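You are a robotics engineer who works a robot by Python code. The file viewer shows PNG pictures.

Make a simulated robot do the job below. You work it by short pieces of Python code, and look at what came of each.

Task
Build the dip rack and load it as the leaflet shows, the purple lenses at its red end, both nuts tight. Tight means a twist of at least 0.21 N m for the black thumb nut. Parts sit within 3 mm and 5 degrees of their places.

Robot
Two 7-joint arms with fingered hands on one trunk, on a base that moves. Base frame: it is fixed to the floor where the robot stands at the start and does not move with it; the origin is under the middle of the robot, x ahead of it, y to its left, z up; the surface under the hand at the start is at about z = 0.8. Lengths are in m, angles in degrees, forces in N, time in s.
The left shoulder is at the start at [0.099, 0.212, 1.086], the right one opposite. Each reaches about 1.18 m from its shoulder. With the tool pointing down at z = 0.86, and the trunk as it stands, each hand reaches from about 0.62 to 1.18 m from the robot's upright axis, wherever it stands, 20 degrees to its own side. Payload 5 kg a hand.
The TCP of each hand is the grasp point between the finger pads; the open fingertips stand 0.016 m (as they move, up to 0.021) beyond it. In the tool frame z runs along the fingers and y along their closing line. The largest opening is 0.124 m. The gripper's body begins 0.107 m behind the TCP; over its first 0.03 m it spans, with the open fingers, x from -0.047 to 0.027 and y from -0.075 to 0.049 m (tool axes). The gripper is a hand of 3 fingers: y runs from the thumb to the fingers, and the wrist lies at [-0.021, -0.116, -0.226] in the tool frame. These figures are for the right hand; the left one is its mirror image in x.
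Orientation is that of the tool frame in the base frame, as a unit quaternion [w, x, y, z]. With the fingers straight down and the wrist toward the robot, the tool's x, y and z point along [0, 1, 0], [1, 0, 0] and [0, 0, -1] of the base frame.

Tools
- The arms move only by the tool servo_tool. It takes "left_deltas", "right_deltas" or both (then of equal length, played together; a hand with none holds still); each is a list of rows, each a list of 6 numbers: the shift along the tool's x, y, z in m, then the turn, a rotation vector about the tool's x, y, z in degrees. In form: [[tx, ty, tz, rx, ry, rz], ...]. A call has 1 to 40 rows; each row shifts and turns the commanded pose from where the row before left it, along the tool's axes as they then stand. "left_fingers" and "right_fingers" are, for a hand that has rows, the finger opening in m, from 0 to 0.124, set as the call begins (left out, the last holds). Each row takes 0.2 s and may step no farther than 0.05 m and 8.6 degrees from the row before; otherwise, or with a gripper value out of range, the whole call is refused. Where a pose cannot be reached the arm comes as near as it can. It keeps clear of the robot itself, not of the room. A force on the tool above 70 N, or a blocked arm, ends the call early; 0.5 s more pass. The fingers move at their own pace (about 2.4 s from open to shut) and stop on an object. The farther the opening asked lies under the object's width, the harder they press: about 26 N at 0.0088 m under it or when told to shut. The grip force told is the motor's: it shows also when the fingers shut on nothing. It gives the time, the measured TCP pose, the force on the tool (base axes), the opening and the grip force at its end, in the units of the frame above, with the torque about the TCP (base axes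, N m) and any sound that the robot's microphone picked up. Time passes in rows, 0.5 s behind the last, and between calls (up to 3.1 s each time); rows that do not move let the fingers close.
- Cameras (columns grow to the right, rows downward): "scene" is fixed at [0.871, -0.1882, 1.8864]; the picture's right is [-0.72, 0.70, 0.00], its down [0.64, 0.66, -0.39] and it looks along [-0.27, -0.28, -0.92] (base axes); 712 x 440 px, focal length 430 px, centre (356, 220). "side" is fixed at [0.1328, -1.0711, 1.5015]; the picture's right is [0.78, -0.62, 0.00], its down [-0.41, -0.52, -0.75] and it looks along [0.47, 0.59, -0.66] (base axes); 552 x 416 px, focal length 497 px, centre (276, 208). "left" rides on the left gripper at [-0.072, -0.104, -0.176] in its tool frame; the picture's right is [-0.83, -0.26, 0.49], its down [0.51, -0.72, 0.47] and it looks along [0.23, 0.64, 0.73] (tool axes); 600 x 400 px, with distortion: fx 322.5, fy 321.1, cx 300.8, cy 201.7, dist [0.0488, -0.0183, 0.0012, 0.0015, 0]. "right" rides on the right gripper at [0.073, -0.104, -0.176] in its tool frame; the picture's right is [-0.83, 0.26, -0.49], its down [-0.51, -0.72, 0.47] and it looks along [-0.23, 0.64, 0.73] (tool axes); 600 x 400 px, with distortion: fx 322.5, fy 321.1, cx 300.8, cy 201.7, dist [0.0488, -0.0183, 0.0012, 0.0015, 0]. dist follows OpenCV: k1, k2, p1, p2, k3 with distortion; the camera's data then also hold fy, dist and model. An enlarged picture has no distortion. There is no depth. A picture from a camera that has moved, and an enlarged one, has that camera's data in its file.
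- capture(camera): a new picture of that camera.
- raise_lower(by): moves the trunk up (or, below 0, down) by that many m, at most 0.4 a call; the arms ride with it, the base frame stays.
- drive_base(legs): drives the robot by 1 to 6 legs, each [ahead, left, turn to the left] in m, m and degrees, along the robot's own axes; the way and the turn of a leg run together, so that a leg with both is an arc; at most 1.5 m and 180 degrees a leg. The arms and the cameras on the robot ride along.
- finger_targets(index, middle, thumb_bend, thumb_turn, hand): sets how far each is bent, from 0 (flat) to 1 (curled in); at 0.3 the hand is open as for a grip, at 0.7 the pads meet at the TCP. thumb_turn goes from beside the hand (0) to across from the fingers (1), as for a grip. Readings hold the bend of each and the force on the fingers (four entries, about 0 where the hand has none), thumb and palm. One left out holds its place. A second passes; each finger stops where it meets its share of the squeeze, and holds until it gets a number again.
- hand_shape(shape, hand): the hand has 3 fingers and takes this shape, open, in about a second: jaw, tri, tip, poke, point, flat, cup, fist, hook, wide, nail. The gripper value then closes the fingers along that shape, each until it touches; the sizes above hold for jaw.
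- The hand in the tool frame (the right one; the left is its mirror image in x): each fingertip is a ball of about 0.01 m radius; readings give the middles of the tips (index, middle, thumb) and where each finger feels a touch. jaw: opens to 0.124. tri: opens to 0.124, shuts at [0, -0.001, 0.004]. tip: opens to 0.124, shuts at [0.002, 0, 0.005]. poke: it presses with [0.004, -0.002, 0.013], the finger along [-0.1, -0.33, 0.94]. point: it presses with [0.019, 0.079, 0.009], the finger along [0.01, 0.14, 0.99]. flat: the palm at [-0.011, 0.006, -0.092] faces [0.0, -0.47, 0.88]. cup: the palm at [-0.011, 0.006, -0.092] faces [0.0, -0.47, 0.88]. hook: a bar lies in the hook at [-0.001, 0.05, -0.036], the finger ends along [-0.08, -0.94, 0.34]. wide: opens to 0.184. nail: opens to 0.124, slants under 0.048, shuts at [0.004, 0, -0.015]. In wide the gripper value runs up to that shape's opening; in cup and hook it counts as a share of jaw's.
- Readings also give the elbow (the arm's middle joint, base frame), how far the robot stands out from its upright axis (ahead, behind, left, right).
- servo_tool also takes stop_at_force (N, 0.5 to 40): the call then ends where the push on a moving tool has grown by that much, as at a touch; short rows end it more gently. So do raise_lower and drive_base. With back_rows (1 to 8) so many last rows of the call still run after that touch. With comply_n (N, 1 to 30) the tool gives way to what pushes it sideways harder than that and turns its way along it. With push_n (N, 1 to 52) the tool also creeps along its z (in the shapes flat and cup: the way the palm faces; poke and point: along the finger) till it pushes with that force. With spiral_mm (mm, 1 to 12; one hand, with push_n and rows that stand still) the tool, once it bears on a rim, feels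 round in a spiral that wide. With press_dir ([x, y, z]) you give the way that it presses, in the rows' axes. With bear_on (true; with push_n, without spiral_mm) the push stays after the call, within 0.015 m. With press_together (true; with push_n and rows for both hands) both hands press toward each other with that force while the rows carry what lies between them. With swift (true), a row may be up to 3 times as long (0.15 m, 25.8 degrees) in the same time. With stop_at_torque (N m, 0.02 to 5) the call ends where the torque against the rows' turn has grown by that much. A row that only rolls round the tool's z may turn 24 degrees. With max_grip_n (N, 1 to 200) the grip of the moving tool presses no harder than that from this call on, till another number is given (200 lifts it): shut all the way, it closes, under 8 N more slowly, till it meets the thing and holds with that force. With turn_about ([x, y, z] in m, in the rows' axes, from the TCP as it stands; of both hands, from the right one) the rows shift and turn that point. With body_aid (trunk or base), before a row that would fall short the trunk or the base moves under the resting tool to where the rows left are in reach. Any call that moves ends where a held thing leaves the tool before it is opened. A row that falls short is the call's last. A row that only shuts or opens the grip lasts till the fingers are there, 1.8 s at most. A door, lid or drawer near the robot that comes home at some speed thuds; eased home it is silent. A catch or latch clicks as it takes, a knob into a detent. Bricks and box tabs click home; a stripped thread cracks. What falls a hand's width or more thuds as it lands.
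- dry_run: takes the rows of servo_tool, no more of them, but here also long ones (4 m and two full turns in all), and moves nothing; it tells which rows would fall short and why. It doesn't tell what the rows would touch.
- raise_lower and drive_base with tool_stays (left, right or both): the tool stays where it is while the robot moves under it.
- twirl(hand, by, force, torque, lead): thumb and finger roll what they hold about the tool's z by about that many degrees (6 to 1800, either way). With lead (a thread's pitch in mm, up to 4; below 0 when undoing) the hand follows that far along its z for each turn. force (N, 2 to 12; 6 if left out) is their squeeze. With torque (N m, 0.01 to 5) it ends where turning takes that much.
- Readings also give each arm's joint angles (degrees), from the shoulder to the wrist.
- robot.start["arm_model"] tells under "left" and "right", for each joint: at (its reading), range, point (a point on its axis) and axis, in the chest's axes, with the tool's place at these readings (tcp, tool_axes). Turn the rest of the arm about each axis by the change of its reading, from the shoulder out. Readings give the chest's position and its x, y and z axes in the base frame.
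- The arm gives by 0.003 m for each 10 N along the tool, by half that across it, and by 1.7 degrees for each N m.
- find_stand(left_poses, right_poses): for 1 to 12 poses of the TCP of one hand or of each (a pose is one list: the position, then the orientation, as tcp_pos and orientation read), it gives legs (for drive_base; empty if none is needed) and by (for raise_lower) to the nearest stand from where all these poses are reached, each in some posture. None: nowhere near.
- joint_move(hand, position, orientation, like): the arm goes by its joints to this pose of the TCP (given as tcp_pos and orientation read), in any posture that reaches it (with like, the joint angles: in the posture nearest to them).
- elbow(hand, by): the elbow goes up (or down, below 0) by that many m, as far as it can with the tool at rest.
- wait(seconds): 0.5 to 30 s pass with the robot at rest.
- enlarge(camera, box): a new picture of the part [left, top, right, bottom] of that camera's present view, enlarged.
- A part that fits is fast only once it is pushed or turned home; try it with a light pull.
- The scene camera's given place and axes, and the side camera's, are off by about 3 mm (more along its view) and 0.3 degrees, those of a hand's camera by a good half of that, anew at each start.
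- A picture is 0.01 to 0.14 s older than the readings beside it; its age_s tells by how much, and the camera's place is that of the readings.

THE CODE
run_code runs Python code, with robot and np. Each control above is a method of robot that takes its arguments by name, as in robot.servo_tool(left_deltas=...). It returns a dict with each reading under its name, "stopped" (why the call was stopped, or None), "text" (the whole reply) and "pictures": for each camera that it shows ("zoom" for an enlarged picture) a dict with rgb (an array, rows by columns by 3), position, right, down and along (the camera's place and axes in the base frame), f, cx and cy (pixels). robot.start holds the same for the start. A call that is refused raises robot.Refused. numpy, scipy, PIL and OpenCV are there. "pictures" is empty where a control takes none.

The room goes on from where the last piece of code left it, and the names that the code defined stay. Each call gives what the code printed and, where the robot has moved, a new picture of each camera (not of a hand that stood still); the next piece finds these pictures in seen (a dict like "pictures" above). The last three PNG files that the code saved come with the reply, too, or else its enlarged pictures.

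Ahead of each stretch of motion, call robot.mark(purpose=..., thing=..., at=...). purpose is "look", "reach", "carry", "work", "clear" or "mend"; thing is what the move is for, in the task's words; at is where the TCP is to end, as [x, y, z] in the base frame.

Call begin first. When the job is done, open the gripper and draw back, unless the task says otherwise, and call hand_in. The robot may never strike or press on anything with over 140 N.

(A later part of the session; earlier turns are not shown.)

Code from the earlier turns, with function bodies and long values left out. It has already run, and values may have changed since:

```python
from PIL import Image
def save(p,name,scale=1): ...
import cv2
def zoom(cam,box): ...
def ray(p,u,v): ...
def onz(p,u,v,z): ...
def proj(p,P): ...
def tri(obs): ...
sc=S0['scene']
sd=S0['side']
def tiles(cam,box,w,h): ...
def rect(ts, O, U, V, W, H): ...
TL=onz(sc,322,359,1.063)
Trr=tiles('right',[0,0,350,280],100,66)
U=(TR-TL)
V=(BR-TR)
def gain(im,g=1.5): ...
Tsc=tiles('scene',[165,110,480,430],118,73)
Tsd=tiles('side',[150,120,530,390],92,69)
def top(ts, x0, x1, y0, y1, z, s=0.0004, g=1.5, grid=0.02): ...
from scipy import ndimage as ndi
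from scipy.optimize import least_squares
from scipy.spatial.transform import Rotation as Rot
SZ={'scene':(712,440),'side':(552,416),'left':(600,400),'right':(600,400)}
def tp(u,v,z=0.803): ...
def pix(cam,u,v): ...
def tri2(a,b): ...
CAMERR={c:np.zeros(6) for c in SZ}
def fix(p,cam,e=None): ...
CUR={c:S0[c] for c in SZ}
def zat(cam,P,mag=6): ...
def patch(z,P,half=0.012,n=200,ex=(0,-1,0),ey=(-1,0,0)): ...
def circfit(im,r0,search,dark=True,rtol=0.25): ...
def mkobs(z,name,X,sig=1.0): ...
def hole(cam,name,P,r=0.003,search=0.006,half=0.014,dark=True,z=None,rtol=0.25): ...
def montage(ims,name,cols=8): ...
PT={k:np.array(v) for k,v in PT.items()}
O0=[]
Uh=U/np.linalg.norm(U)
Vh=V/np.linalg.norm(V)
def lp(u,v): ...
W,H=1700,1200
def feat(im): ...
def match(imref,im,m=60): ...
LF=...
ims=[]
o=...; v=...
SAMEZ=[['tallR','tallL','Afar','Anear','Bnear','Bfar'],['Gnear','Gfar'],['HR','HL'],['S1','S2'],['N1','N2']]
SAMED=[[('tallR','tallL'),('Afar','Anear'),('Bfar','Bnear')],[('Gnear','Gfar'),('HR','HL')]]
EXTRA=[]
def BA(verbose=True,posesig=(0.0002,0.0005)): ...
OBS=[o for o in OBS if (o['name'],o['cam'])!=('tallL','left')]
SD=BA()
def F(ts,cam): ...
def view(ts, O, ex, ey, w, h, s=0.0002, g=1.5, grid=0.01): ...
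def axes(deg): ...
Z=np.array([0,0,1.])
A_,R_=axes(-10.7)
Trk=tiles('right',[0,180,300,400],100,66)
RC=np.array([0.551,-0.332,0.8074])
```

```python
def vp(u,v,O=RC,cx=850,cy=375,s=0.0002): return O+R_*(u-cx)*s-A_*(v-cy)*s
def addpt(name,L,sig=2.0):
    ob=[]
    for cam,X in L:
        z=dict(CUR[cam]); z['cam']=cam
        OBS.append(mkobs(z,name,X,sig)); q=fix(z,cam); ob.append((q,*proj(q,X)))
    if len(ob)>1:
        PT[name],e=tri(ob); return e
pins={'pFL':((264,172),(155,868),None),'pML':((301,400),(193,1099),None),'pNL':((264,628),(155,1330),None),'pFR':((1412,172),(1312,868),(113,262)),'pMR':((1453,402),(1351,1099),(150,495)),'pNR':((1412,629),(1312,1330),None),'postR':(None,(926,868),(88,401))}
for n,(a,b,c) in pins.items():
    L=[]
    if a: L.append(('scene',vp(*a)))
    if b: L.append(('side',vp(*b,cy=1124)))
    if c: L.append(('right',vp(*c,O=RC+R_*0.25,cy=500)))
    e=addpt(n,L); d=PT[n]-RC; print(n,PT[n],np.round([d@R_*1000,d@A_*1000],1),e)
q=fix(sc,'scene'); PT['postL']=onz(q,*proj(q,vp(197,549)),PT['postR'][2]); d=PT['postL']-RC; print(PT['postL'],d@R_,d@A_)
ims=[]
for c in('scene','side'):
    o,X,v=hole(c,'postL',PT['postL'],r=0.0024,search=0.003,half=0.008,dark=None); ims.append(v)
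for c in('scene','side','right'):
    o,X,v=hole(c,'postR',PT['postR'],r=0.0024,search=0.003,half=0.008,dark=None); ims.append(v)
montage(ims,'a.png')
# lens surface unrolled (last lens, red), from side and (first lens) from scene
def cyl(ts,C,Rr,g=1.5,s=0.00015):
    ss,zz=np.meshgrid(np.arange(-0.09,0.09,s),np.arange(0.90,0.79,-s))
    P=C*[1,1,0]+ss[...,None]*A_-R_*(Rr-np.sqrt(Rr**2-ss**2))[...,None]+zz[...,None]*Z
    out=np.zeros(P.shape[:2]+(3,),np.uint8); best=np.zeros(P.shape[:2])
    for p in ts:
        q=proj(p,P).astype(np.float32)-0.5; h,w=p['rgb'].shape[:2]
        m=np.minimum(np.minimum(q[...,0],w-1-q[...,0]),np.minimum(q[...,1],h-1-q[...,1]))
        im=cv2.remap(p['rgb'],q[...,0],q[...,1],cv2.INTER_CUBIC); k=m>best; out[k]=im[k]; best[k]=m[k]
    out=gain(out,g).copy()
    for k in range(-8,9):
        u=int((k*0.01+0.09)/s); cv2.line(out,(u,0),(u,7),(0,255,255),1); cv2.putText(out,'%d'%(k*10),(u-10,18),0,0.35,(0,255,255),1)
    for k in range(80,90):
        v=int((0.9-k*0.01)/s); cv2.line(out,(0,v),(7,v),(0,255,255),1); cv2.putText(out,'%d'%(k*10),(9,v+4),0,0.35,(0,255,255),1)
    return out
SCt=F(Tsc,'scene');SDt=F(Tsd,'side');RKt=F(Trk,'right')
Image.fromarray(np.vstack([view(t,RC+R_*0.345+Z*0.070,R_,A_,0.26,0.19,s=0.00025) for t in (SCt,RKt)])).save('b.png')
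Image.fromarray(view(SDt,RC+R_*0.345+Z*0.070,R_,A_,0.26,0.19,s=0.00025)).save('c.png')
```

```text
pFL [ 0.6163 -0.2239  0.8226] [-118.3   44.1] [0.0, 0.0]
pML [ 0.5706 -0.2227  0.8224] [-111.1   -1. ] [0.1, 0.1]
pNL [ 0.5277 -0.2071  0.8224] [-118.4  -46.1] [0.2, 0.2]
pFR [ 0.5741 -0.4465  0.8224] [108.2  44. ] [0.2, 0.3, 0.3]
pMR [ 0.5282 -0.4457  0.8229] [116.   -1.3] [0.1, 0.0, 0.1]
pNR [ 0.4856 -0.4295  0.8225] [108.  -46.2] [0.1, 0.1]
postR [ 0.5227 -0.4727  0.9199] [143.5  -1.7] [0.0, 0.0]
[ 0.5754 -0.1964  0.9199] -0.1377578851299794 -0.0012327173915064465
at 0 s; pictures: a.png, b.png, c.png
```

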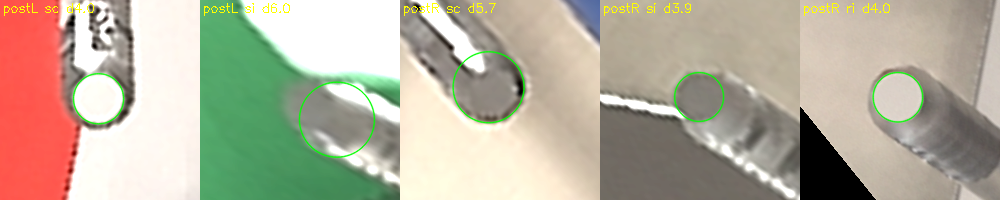

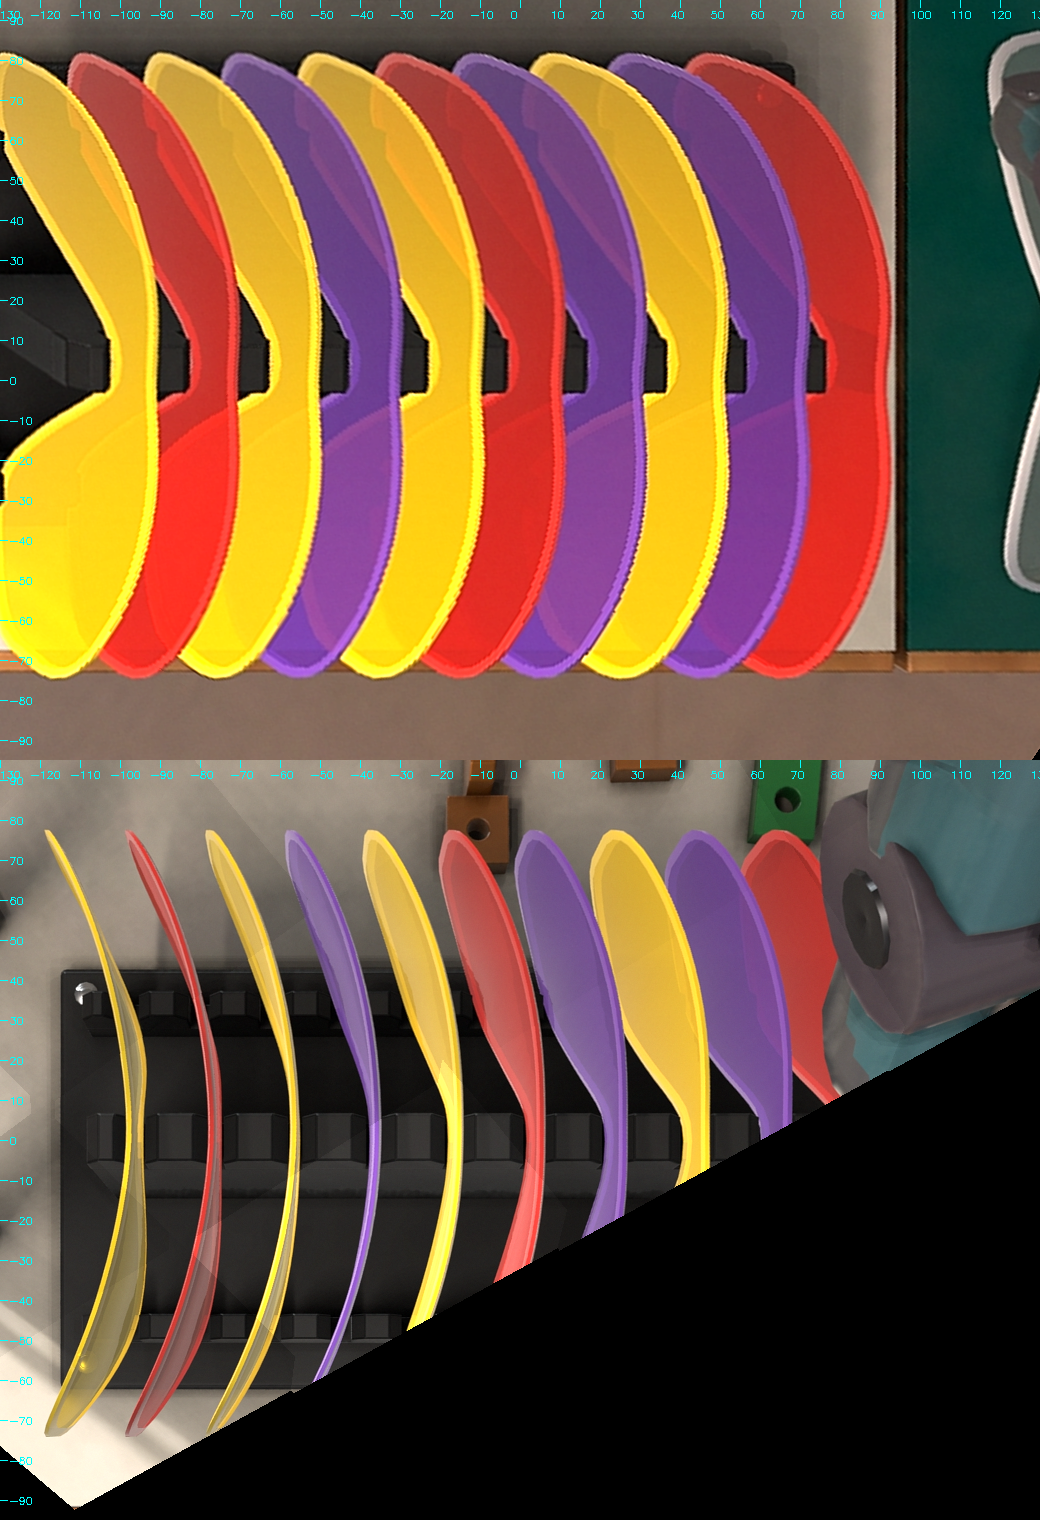

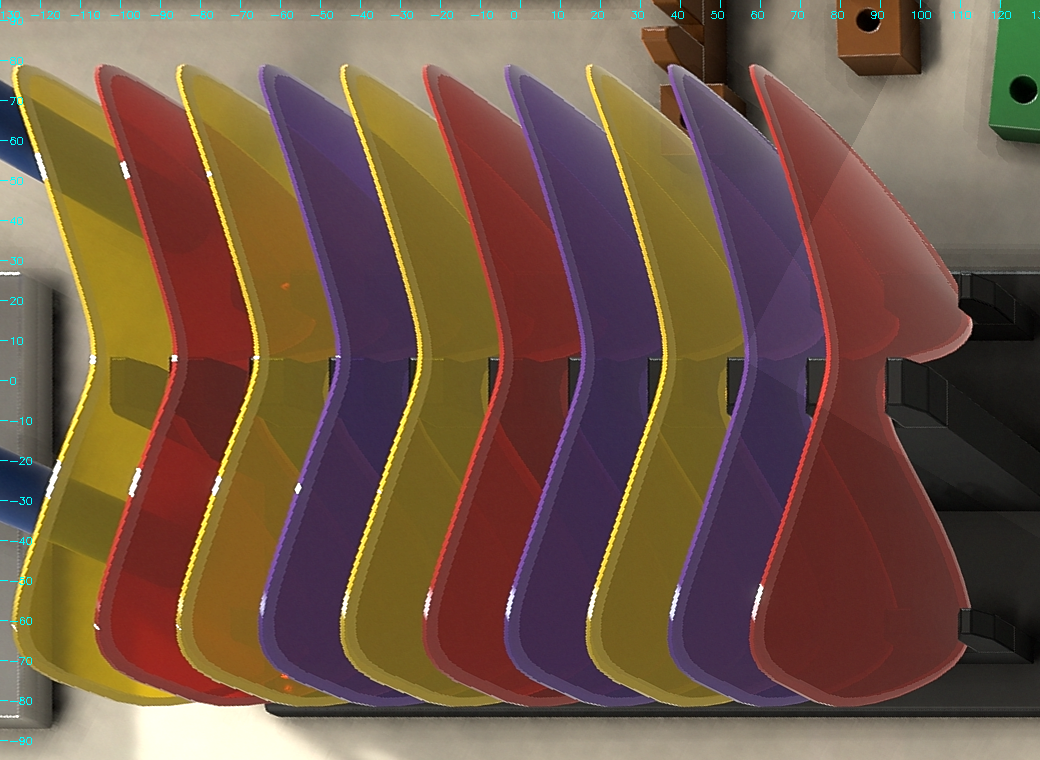

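```python
LC=lambda i: RC+R_*(0.345-0.0565+0.01992*(i-2))+A_*0.0
a=cyl(SCt,LC(0),0.142); b=cyl(SDt,LC(9),0.142)
Image.fromarray(np.vstack([a,b])).save('a.png')
# elevation of the tall comb's front face and low comb B's right face
c=(PT['tallL']+PT['tallR'])/2; ex=PT['tallR']-PT['tallL']; ex/=np.linalg.norm(ex); nn=np.cross(Z,ex)
e1=view(SDt,c-nn*0.006+Z*0.025,ex,Z,0.27,0.09)
c2=(PT['Bnear']+PT['Bfar'])/2; ex2=PT['Bfar']-PT['Bnear']; ex2/=np.linalg.norm(ex2); n2=np.cross(Z,ex2)
e2=view(SDt,c2-n2*0.004+Z*0.005,ex2,Z,0.27,0.05,g=2.2)
e3=view(SCt,c+Z*0.058,ex,nn,0.27,0.04)
e4=view(F(Trr+Trk,'right'),c2+Z*0.012,ex2,n2,0.27,0.04,g=2.5)
Image.fromarray(np.vstack([e1,e2,e3,e4])).save('b.png')
for n1,n2_ in [('tallL','tallR'),('Anear','Afar'),('Bnear','Bfar'),('Gnear','Gfar'),('HL','HR'),('pML','pMR')]:
    d=PT[n2_]-PT[n1]; m=(PT[n1]+PT[n2_])/2; print(n1,m,np.round([(m-RC)@R_,(m-RC)@A_],4),np.degrees(np.arctan2(d[1],d[0])).round(2),np.linalg.norm(d).round(4))
```

```text
tallL [ 0.6551 -0.3497  0.8082] [-0.002   0.1056] -100.72 0.2268
Anear [ 0.7004 -0.7069  0.8082] [0.3406 0.2164] -10.28 0.2267
Bnear [ 0.7187 -0.7578  0.8082] [0.3873 0.2439] -9.14 0.2268
Gnear [ 0.7159 -0.8172  0.8062] [0.4462 0.2521] -16.31 0.2809
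HL [ 0.9019 -0.6114  0.8021] [0.2093 0.3967] -100.73 0.2809
pML [ 0.5494 -0.3342  0.8226] [ 0.0024 -0.0011] -100.77 0.227
at 0 s; pictures: a.png, b.png
```

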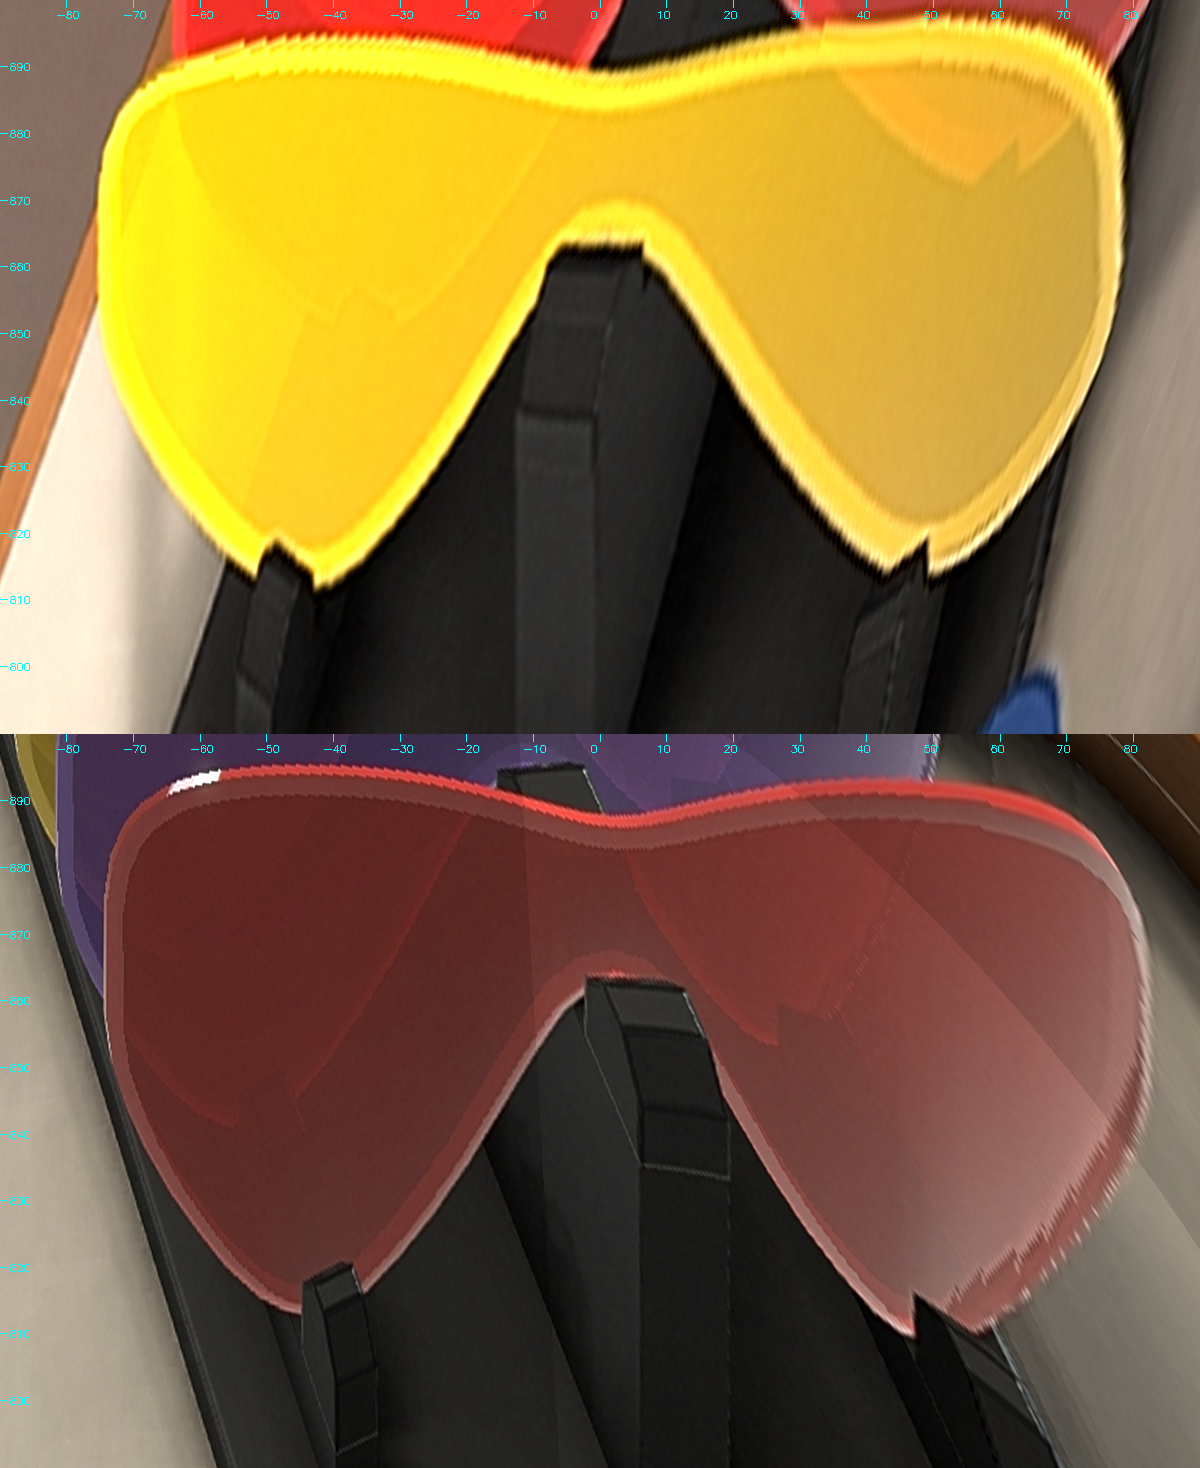

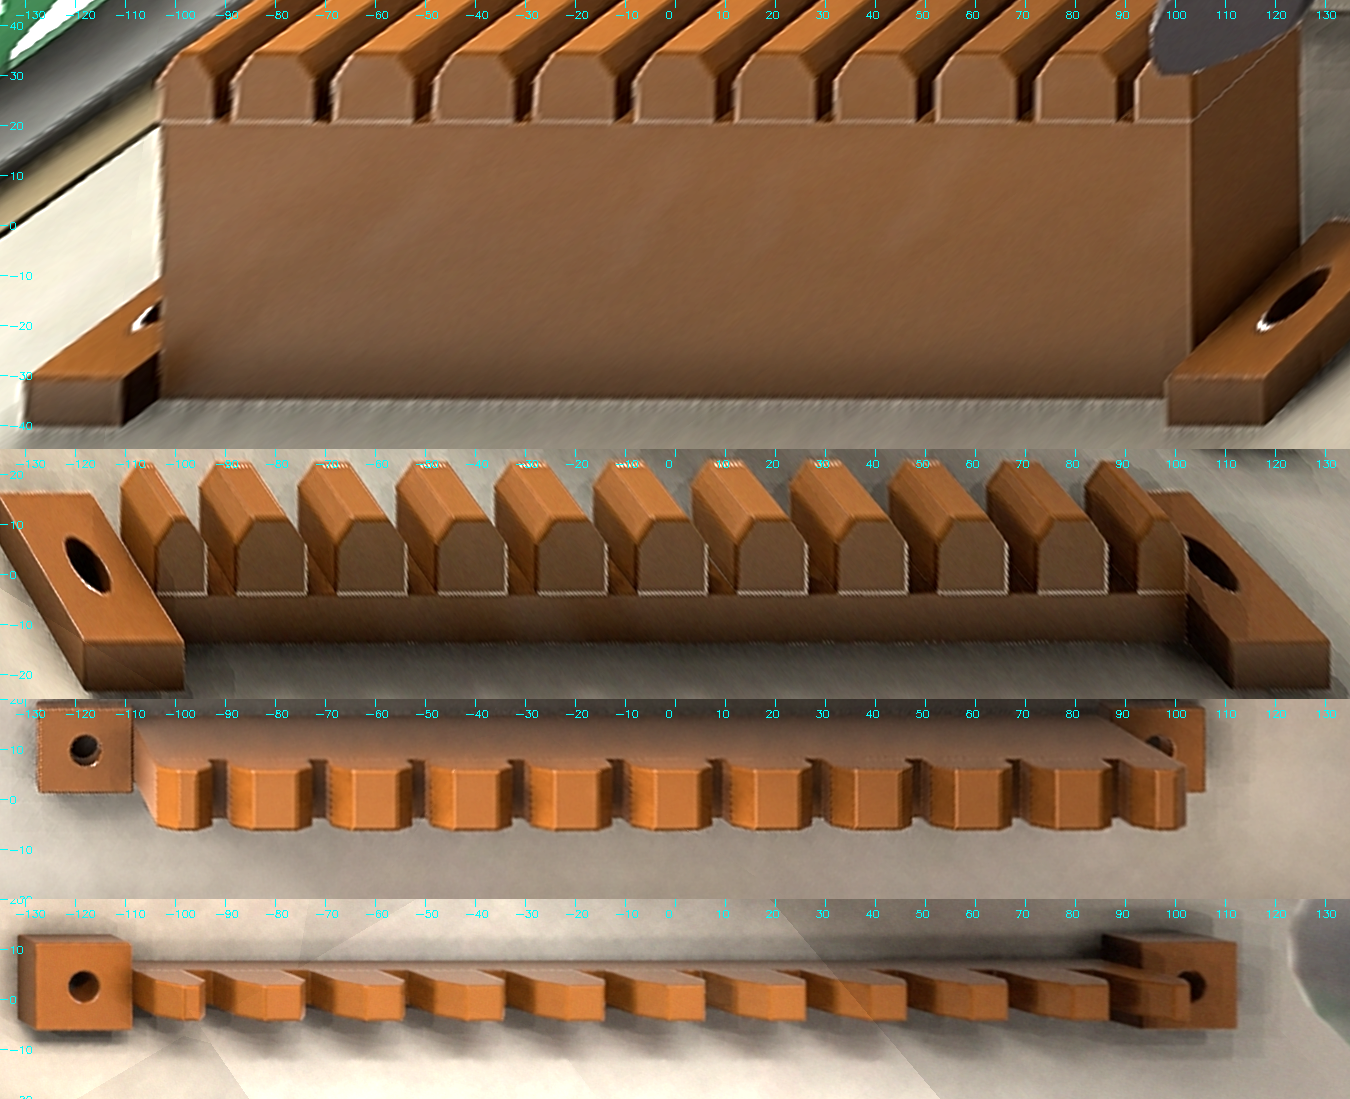

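```python
ST=dict(robot.start)
def q2R(q): return Rot.from_quat([q[1],q[2],q[3],q[0]]).as_matrix()
def R2q(R):
    x,y,z,w=Rot.from_matrix(R).as_quat(); return [w,x,y,z]
def pose(h): return np.array(ST[h+'_tcp_pos'],float),q2R(ST[h+'_orientation'])
p,Rm=pose('right')
Th1=F(tiles('side',[0,0,420,200],184,138),'side'); Th2=F(tiles('scene',[230,0,420,160],118,73),'scene')
O=p+Rm@np.array([0,-0.05,-0.13])
a=view(Th1,O,Rm[:,1],-Rm[:,2],0.34,0.32,s=0.0004,grid=0.02,g=2); b=view(Th2,O,Rm[:,1],-Rm[:,2],0.34,0.32,s=0.0004,grid=0.02,g=2)
Image.fromarray(np.hstack([a,b])).save('a.png')
save(zoom('scene',[430,280,712,440]),'b.png',2)
save(zoom('left',[0,0,450,300]),'c.png',2)
```

```text
at 0 s; pictures: a.png, b.png, c.png
```

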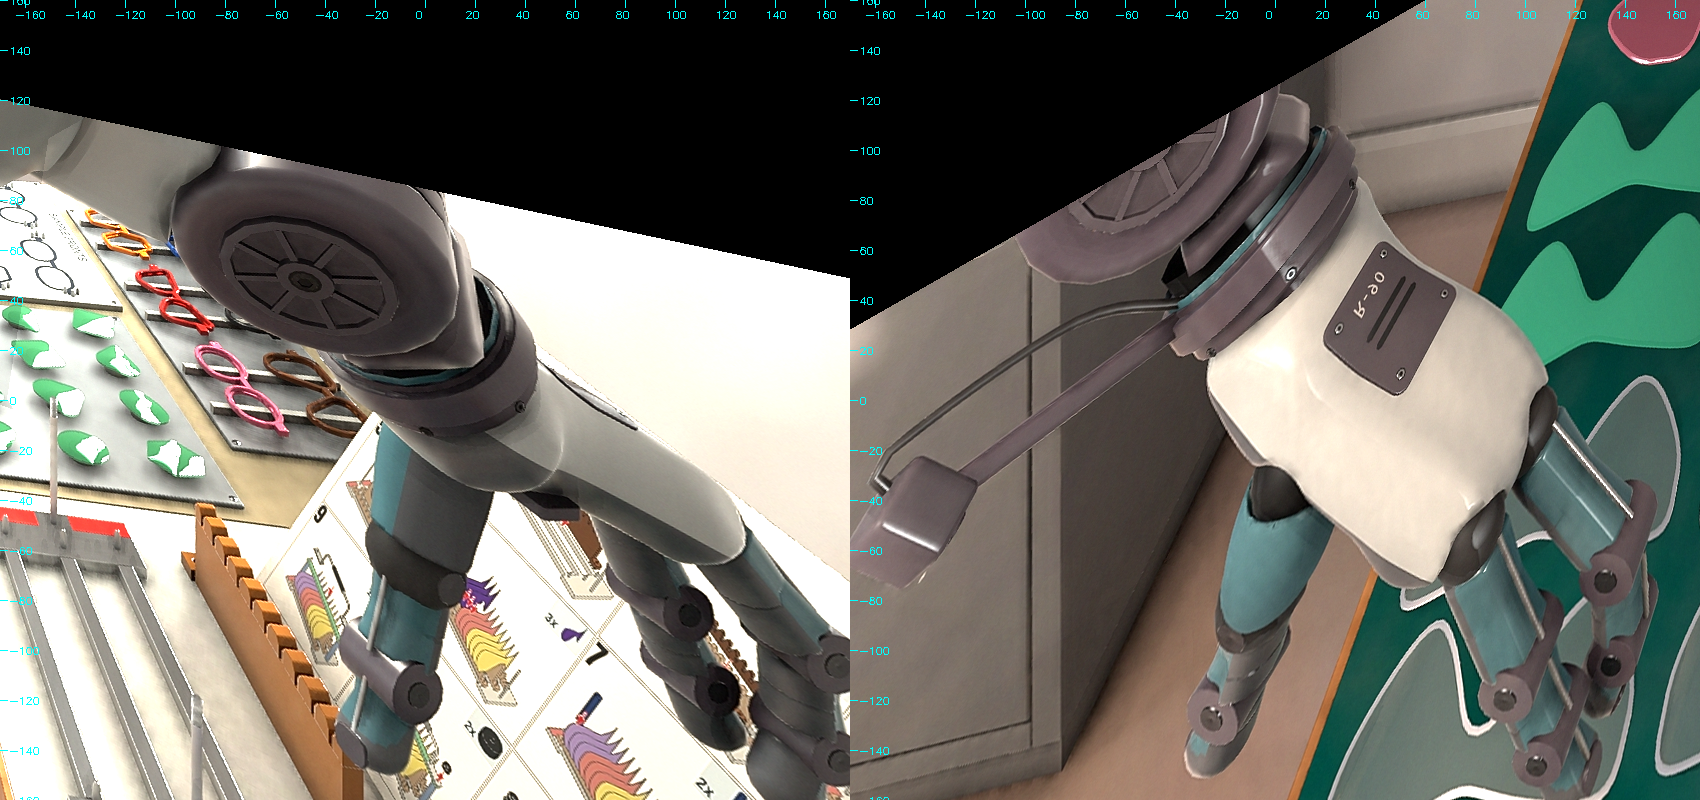

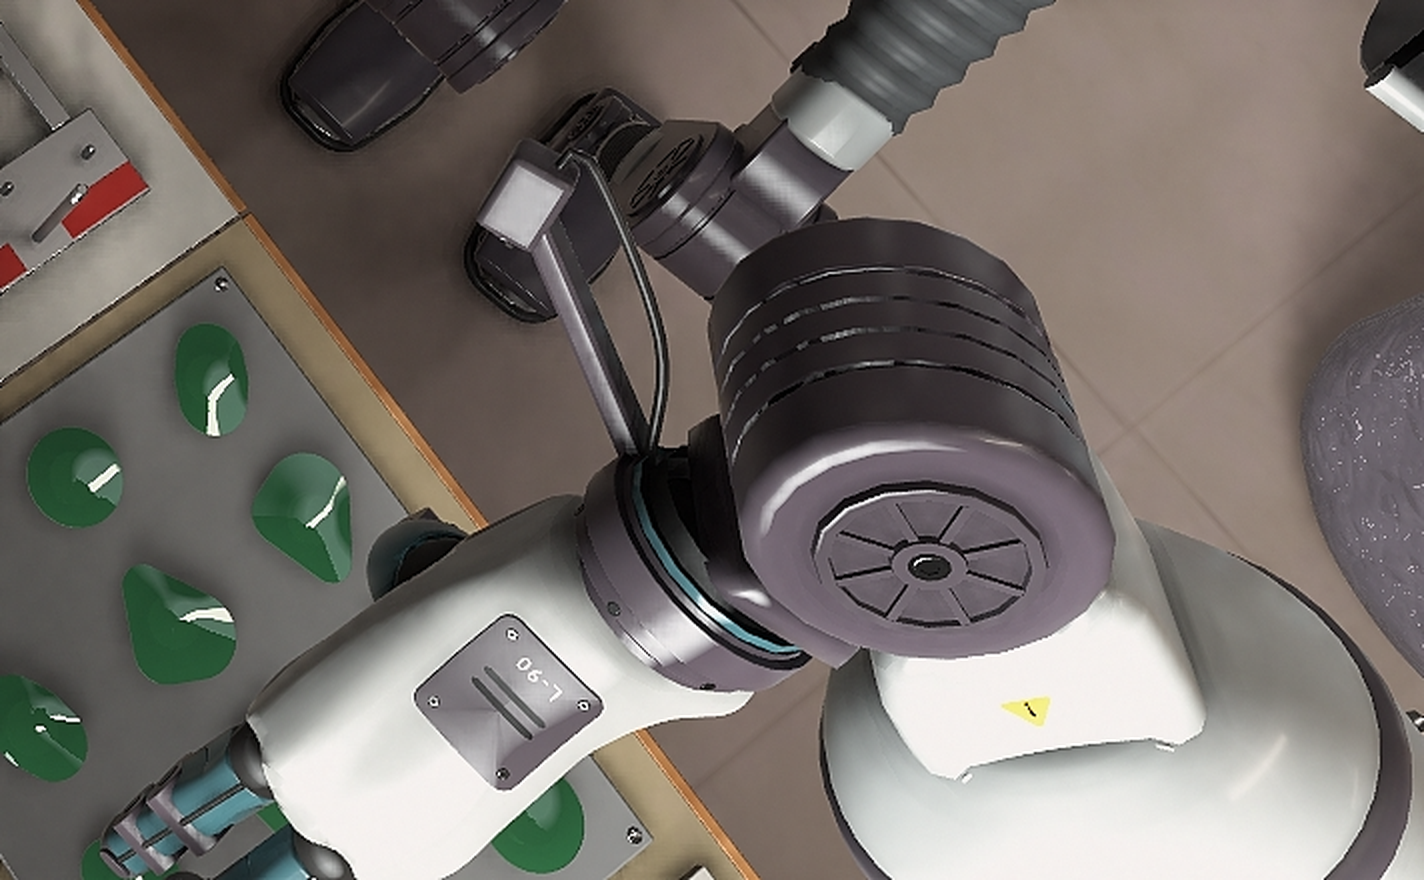

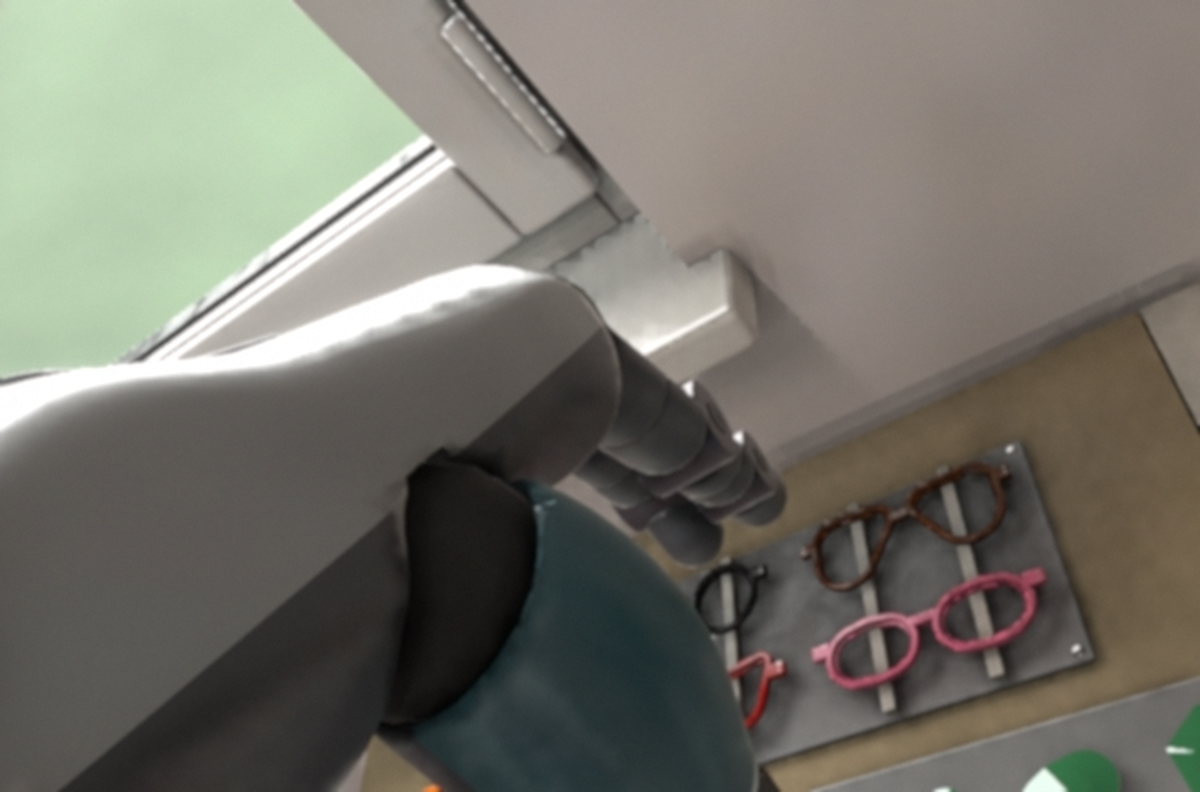

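```python
p,Rm=pose('right'); qs=fix(sd,'side'); qc=fix(sc,'scene')
def tray(q,u,v):
    X=np.array([0,-0.05+(u-425)*0.0004,-0.13+(v-400)*0.0004]); o=Rm.T@(q['position']-p); return o,X-o
for n,a,b in [('iPIP',(688,614),(1505,697)),('iDIP',(716,692),(1537,765)),('mPIP',(835,665),(1605,580)),('mDIP',(838,760),(1611,665)),('tIP',(418,695),(1212,718)),('wrist',(305,282),(1148,160))]:
    o1,d1=tray(qs,*a);o2,d2=tray(qc,b[0]-850,b[1])
    t=np.linalg.solve(np.array([d1[1:],-d2[1:]]).T,(o2-o1)[1:]); print(n,o1+d1*t[0],o2+d2*t[1])
for n,q,u,v,x in [('tMCP',qs,452,590,-0.010),('tCMC',qc,1275-850,490,0.012),('iMCP',qc,1478-850,540,0.02),('mMCP',qc,1540-850,420,-0.015)]:
    o,d=tray(q,u,v); print(n,o+d*(x-o[0])/d[0])
AM=robot.start['arm_model']
def chest(st=None):
    st=st or ST; return np.array(st['chest position']),np.array(st['chest axes']).T
def fk(h,q,ch=None):
    m=AM[h]; c,C=ch or chest(); R=np.eye(3);t=np.zeros(3); pts=[];axs=[]
    for i in range(7):
        ax=np.array(m['axis'][i]);ax=ax/np.linalg.norm(ax);pt=np.array(m['point'][i])
        pts.append(c+C@(R@pt+t)); axs.append(C@R@ax)
        Ri=Rot.from_rotvec(ax*np.radians(q[i]-m['at'][i])).as_matrix()
        t=R@(pt-Ri@pt)+t; R=R@Ri
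    return c+C@(R@np.array(m['tcp'])+t),C@R@np.array(m['tool_axes']).T,np.array(pts),np.array(axs)
for h in('right','left'):
    P_,R__,pts,axs=fk(h,ST[h+'_joint angles']); print(P_,ST[h+'_tcp_pos']);print(R__);print(pts); print('tool frame wrist',(pts[4:]-P_)@R__, axs[4:]@R__)
```

```text
iPIP [-0.0002  0.055  -0.0446] [ 0.0214  0.055  -0.0446]
iDIP [-0.0007  0.0655 -0.0139] [ 0.0185  0.0655 -0.0139]
mPIP [-0.0271  0.0789 -0.0493] [-0.006   0.0789 -0.0493]
mDIP [-0.0265  0.0808 -0.0133] [-0.007   0.0808 -0.0133]
tIP [-0.0125 -0.0638 -0.0241] [ 0.0135 -0.0638 -0.0241]
wrist [-0.035  -0.1246 -0.1963] [-0.0265 -0.1246 -0.1963]
tMCP [-0.01   -0.0483 -0.0626]
tCMC [ 0.012  -0.0405 -0.1107]
iMCP [ 0.02    0.0437 -0.1026]
mMCP [-0.015   0.0473 -0.102 ]
[ 0.5296 -0.68    1.1091] [0.5296, -0.6795, 1.1085]
[[ 0.0016  1.      0.002 ]
 [ 1.     -0.0017 -0.0005]
 [-0.0005  0.002  -1.    ]]
[[ 0.0987 -0.128   1.086 ]
 [ 0.0987 -0.2117  1.086 ]
 [ 0.0741 -0.2906  1.2034]
 [ 0.0458 -0.4941  1.4702]
 [ 0.1637 -0.5762  1.4452]
 [ 0.4133 -0.701   1.3344]
 [ 0.4466 -0.7011  1.2906]]
tool frame wrist [[ 0.103  -0.3655 -0.3369]
 [-0.0214 -0.1158 -0.2255]
 [-0.0213 -0.0827 -0.1816]] [[-0.4139  0.8314  0.3709]
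 [ 0.729   0.5466 -0.412 ]
 [-0.      0.6019  0.7986]]
[ 0.7028 -0.029   1.0779] [0.7033, -0.0294, 1.0765]
[[ 0.0007  1.     -0.0002]
 [ 1.     -0.0007  0.0014]
 [ 0.0014 -0.0002 -1.    ]]
[[ 0.0987  0.1279  1.086 ]
 [ 0.0987  0.2117  1.086 ]
 [ 0.2312  0.2657  1.0741]
 [ 0.5531  0.3642  1.0654]
 [ 0.5882  0.2469  1.1446]
 [ 0.5871 -0.0079  1.3036]
 [ 0.6201 -0.0079  1.2596]]
tool frame wrist [[ 0.2759 -0.1148 -0.0662]
 [ 0.0213 -0.1158 -0.2256]
 [ 0.0213 -0.0828 -0.1816]] [[ 0.8476  0.0032  0.5306]
 [-0.3501 -0.7481  0.5637]
 [-0.     -0.6018 -0.7986]]
at 0 s; pictures: none, as the robot has not moved
```

```python
import time
A_,R_=axes(-10.75)
RC=(PT['pML']+PT['pMR'])/2; RC[2]=0
def Wp(r,a,z): return RC+R_*r+A_*a+Z*z
def ra(P): d=np.asarray(P)-RC; return np.stack([d@R_,d@A_,d@Z],-1)
def Ry(yaw=0,tilt=0,pitch=0):
    # tool down; yaw 0: tool y along A_; +yaw turns ccw from above. tilt about tool x, pitch about tool y
    y=Rot.from_rotvec(Z*np.radians(yaw)).apply(A_); z=-Z; x=np.cross(y,z)
    return np.stack([x,y,z],1)@Rot.from_rotvec([np.radians(tilt),0,0]).as_matrix()@Rot.from_rotvec([0,np.radians(pitch),0]).as_matrix()
def t2(a,b):
    X,e=tri([(qc,*proj(sc,tp(*a))),(qs,*proj(sd,tp(*b)))]); return ra(X),e
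def onzq(q,raw,a,z): return ra(onz(q,*proj(raw,tp(*a)),z))
L=np.array([PT[n] for n in LF if n in SD]); c0=L.mean(0); nL=np.linalg.svd(L-c0)[2][2]; nL*=np.sign(nL[2]); print('leaf normal',nL@R_,nL@A_,nL[2],ra(c0))
def onleaf(a):
    o,d=ray(qc,*proj(sc,tp(*a))); return ra(o+d*((c0-o)@nL)/(d@nL))
for n,a in [('TL',(418,310)),('TR',(1508,527)),('BR',(1127,764)),('BL',(303,597))]: print(n,onleaf(a))
print('base plate',onzq(qc,sc,(376,221),0.802),t2((1201,385),(1206,398)))
print('strut feet',onzq(qc,sc,(538,273),0.802),t2((1032,372),(1041,385)))
print('table back',t2((1578,266),(1584,283)),onzq(qc,sc,(255,10),0.7985),'front',onzq(qc,sc,(57,1042),0.7985))
print('handle sleeve end',t2((1158,238),(1046,138)),onzq(qc,sc,(967,202),0.853))
for n in ['N1','N2','S1','S2','HL','HR','Gnear','Gfar','Anear','Afar','Bnear','Bfar','tallL','tallR','postL','postR']: print(n,ra(PT[n]))
print('cabinet corner',ra(onz(qc,357,82,0)),'robot',ra([0,0,0]),'sidecam',ra(sd['position']))
def P7(P,R): return list(map(float,np.concatenate([P,R2q(R)])))
KP=[(Wp(0,0,0.87),Ry()),(Wp(0.385,0.245,0.82),Ry(90)),(Wp(0.34,0.26,0.82),Ry(90)),(Wp(0.03,-0.045,0.83),Ry(180)),(Wp(0.41,0,0.85),Ry()),(Wp(0.23,0,0.96),Ry()),(Wp(-0.11,0,0.86),Ry()),(Wp(-0.14,0,1.0),Ry()),(Wp(0.444,0.252,0.81),Ry(85))]
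r=robot.find_stand(right_poses=[P7(*k) for k in KP]); print(r['text'])
```

```text
leaf normal -0.003462132481853627 -0.8654652137312704 0.5009570614930624 [0.1074 0.2278 0.9489]
TL [-0.1088  0.2951  1.0637]
TR [0.3116 0.2941 1.065 ]
BR [0.3114 0.1437 0.8052]
BL [-0.1082  0.1465  0.807 ]
base plate [-0.1083  0.3371  0.802 ] (array([0.3123, 0.3363, 0.8013]), [0.1, 0.1])
strut feet [-0.024   0.3273  0.802 ] (array([0.2289, 0.3271, 0.8006]), [0.8, 0.8])
table back (array([0.4867, 0.4311, 0.7989]), [0.5, 0.5]) [-0.1879  0.4291  0.7985] front [-0.1853 -0.0977  0.7985]
handle sleeve end (array([0.2531, 0.3977, 0.8528]), [1.3, 1.3]) [0.1613 0.3979 0.853 ]
N1 [-0.0989  0.3808  0.8115]
N2 [-0.0076  0.3747  0.8115]
S1 [0.1876 0.0807 0.8855]
S2 [ 0.1856 -0.0133  0.8855]
HL [0.0661 0.398  0.8021]
HR [0.347  0.3981 0.8021]
Gnear [0.4299 0.1139 0.8062]
Gfar [0.4571 0.3934 0.8062]
Anear [0.3389 0.1045 0.8082]
Afar [0.337  0.3312 0.8082]
Bnear [0.3878 0.132  0.8082]
Bfar [0.3815 0.3587 0.8082]
tallL [-0.1179  0.1066  0.8082]
tallR [0.1089 0.1067 0.8082]
postL [-0.1402 -0.0002  0.9199]
postR [ 0.141  -0.0004  0.9199]
cabinet corner [ 1.1599 -0.6146  0.    ] robot [-0.2258 -0.6021  0.    ] sidecam [ 0.8017 -0.2719  1.5015]
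legs: [[-0.075, -0.3, 0.0], [0.0, 0.0, 15.0]]
by: -0.2
at 0 s; pictures: scene, side
```

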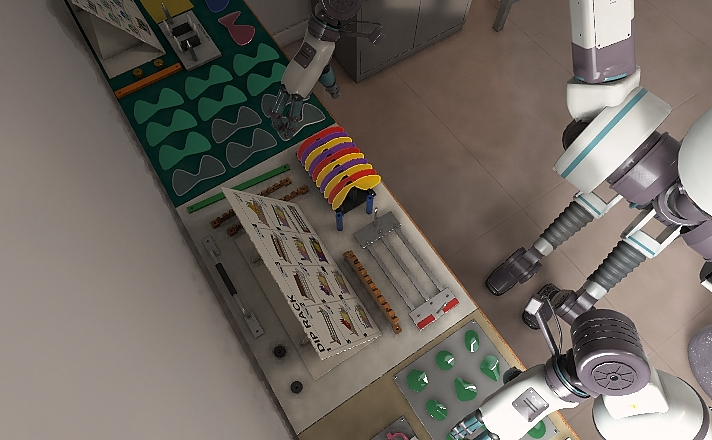

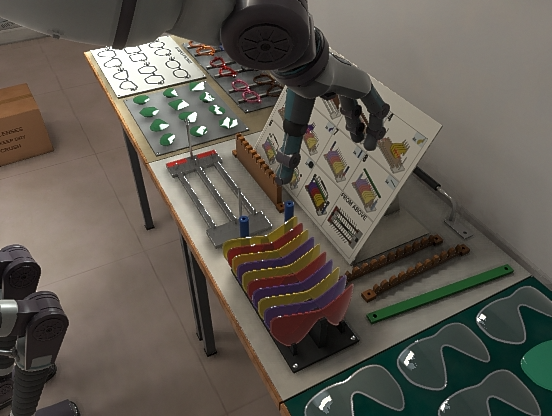

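```python
AMn={}
for h in AM:
    m=AM[h]; ax=np.array(m['axis']); ax/=np.linalg.norm(ax,axis=1)[:,None]
    T=np.array(m['tool_axes']).T; a,_,b=np.linalg.svd(T)
    AMn[h]=dict(ax=ax,pt=np.array(m['point']),at=np.array(m['at']),rng=np.array(m['range']),tcp=np.array(m['tcp']),T=a@b,K=[np.array([[0,-v[2],v[1]],[v[2],0,-v[0]],[-v[1],v[0],0]]) for v in ax])
I3=np.eye(3)
def fk(h,q,ch=None):
    m=AMn[h]; c,C=ch or chest(); R=C;t=c; pts=np.zeros((7,3));axs=np.zeros((7,3)); th=np.radians(np.asarray(q)-m['at'])
    for i in range(7):
        pt=m['pt'][i]; pts[i]=R@pt+t; axs[i]=R@m['ax'][i]; K=m['K'][i]
        R=R@(I3+np.sin(th[i])*K+(1-np.cos(th[i]))*(K@K)); t=pts[i]-R@pt
    return R@m['tcp']+t,R@m['T'],pts,axs
def rv(R):
    v=np.array([R[2,1]-R[1,2],R[0,2]-R[2,0],R[1,0]-R[0,1]])/2; s=np.linalg.norm(v); c=(np.trace(R)-1)/2
    return v*(np.arctan2(s,c)/s) if s>1e-9 else v
def ik(h,P,R,q0,ch=None,it=60,center=0.0):
    m=AMn[h]; q=np.array(q0,float); lo,hi=m['rng'].T; ch=ch or chest()
    for k in range(it):
        p,Rc,pts,axs=fk(h,q,ch); e=np.concatenate([P-p,0.3*rv(R@Rc.T)])
        if np.linalg.norm(e)<1e-4 and (not center or k>it-10): break
        J=np.vstack([np.cross(axs,p-pts).T,0.3*axs.T])
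        w=np.ones(7)
        for _ in range(2):
            Jw=J*w; dq=w*(Jw.T@np.linalg.solve(Jw@Jw.T+1e-4*np.eye(6),e))
            bad=((q<=lo+1e-6)&(dq<0))|((q>=hi-1e-6)&(dq>0))
            if not bad.any(): break
            w[bad]=0
        if center and k<it-10:
            g=-1/(hi-q+3)**3+1/(q-lo+3)**3; n=np.linalg.svd(J)[2][-1]; dq=dq+n*np.clip(center*(n@g)*2000,-0.06,0.06)
        s=np.abs(dq).max(); dq*=min(1,0.4/max(s,1e-9)); q=np.clip(q+np.degrees(dq),lo,hi)
    p,Rc,_,_=fk(h,q,ch); return q,np.linalg.norm(np.concatenate([P-p,0.3*rv(R@Rc.T)])),min((q-lo).min(),(hi-q).min())
CH0=chest(robot.start)
def chest_at(r,a,head,ch=CH0):
    Rz=Rot.from_rotvec(Z*np.radians(head-10.75)).as_matrix(); return Wp(r,a,0)+Rz@ch[0],Rz@ch[1]
q0=np.array(ST['right_joint angles'])
seeds=[q0,np.array([60,60,-20,90,0,30,100.]),np.array([80,90,0,60,-30,60,60.]),np.array([60,30,50,90,-60,90,0.])]
def best(h,P,R,ch,seeds=seeds):
    o=[ik(h,P,R,s,ch,center=1) for s in seeds]; o=[x for x in o if x[1]<1e-3]
    return max(o,key=lambda x:x[2]) if o else None
t0=time.time()
for st in [(-0.2258,-0.6021,10.75),(0.0,-0.55,0),(0.0,-0.5,0),(0.1,-0.5,0),(0.05,-0.55,15),(0.1,-0.55,15),(0.1,-0.5,15),(0.15,-0.55,25),(0.1,-0.6,20)]:
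    ch=chest_at(*st); o=[best('right',*k,ch) for k in KP]
    print(st,[None if x is None else int(x[2]) for x in o])
print(time.time()-t0)
```

```text
(-0.2258, -0.6021, 10.75) [0, 21, 23, 26, 15, None, 0, 4, None]
(0.0, -0.55, 0) [4, 33, 35, 27, 6, None, 13, 19, 33]
(0.0, -0.5, 0) [None, 34, 36, 22, 0, None, 8, 14, 34]
(0.1, -0.5, 0) [7, 39, 41, 29, None, None, 19, 18, 39]
(0.05, -0.55, 15) [None, 36, 37, 23, None, None, 9, 16, 38]
(0.1, -0.55, 15) [3, 38, 39, 27, None, None, 15, 17, 38]
(0.1, -0.5, 15) [None, 41, 41, 20, None, None, 11, 16, 42]
(0.15, -0.55, 25) [3, 45, 44, 25, None, None, 15, 16, 50]
(0.1, -0.6, 20) [6, 36, 37, 27, 0, None, 17, 18, 38]
9.162896156311035
at 0 s; pictures: none, as the robot has not moved
```

```python
ch=chest_at(0.1,-0.6,20)
for k in KP:
    x=best('right',*k,ch); print(ra(k[0]),None if x is None else (x[0].round(0),ra(fk('right',x[0],ch)[2][3])))
for dz in(0,0.12):
  for st in [(0.0,-0.62,0),(0.0,-0.68,0),(0.1,-0.62,0),(0.1,-0.68,0),(0.05,-0.65,-15),(0.15,-0.65,-15),(0.15,-0.65,10)]:
    ch=chest_at(*st); ch=(ch[0]+Z*dz,ch[1]); o=[best('right',*k,ch) for k in KP]
    print(dz,st,[None if x is None else int(x[2]) for x in o])
```

```text
[0.   0.   0.87] (array([-36., 135.,  73., 138.,  61., -92., 114.]), array([0.4391, 0.001 , 1.1858]))
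[0.385 0.245 0.82 ] (array([ 94.,  76., -55.,  82., -64.,  78., 111.]), array([ 0.6476, -0.1513,  1.0264]))
[0.34 0.26 0.82] (array([ 99.,  72., -59.,  82., -66.,  77., 115.]), array([ 0.6271, -0.1266,  1.0216]))
[ 0.03  -0.045  0.83 ] (array([129.,  46., -98., 113., -53.,  87.,  84.]), array([0.4452, 0.0097, 1.1008]))
[0.41 0.   0.85] (array([-18.,  62.,  63., 143.,  57., -80.,  47.]), array([ 0.7277, -0.4239,  0.9591]))
[ 0.23 -0.    0.96] None
[-0.11 -0.    0.86] (array([ 142.,   30., -106.,  127.,   63.,  -92.,  118.]), array([0.3153, 0.0298, 1.1949]))
[-0.14  0.    1.  ] (array([151.,  27., -97., 121.,  77., -97., 111.]), array([0.3047, 0.0088, 1.2644]))
[0.444 0.252 0.81 ] (array([ -9., 109.,  21.,  78., -31.,  61.,  93.]), array([ 0.6379, -0.1482,  1.1812]))
0 (0.0, -0.62, 0) [12, 31, 32, 25, 14, 8, 21, 22, 30]
0 (0.0, -0.68, 0) [20, 26, 28, 22, 22, 17, 28, 24, 21]
0 (0.1, -0.62, 0) [20, 36, 37, 26, 9, 9, 26, 22, 35]
0 (0.1, -0.68, 0) [27, 32, 33, 23, 17, 17, 28, 24, 32]
0 (0.05, -0.65, -15) [29, 28, 26, 22, 22, 21, 20, 18, 18]
0 (0.15, -0.65, -15) [22, 34, 30, 14, 19, 23, 9, 6, 34]
0 (0.15, -0.65, 10) [22, 37, 38, 26, 7, 9, 26, 22, 37]
0.12 (0.0, -0.62, 0) [14, 35, 37, 28, 17, 7, 23, 24, 34]
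0.12 (0.0, -0.68, 0) [22, 26, 25, 26, 25, 15, 29, 28, None]
0.12 (0.1, -0.62, 0) [22, 41, 42, 30, 12, 7, 27, 26, 40]
0.12 (0.1, -0.68, 0) [29, 36, 37, 27, 20, 16, 29, 27, 34]
0.12 (0.05, -0.65, -15) [30, 19, 11, 23, 25, 19, 20, 17, None]
0.12 (0.15, -0.65, -15) [22, 32, 27, 13, 22, 22, 9, 5, 27]
0.12 (0.15, -0.65, 10) [24, 42, 44, 30, 10, 7, 27, 25, 43]
at 0 s; pictures: none, as the robot has not moved
```

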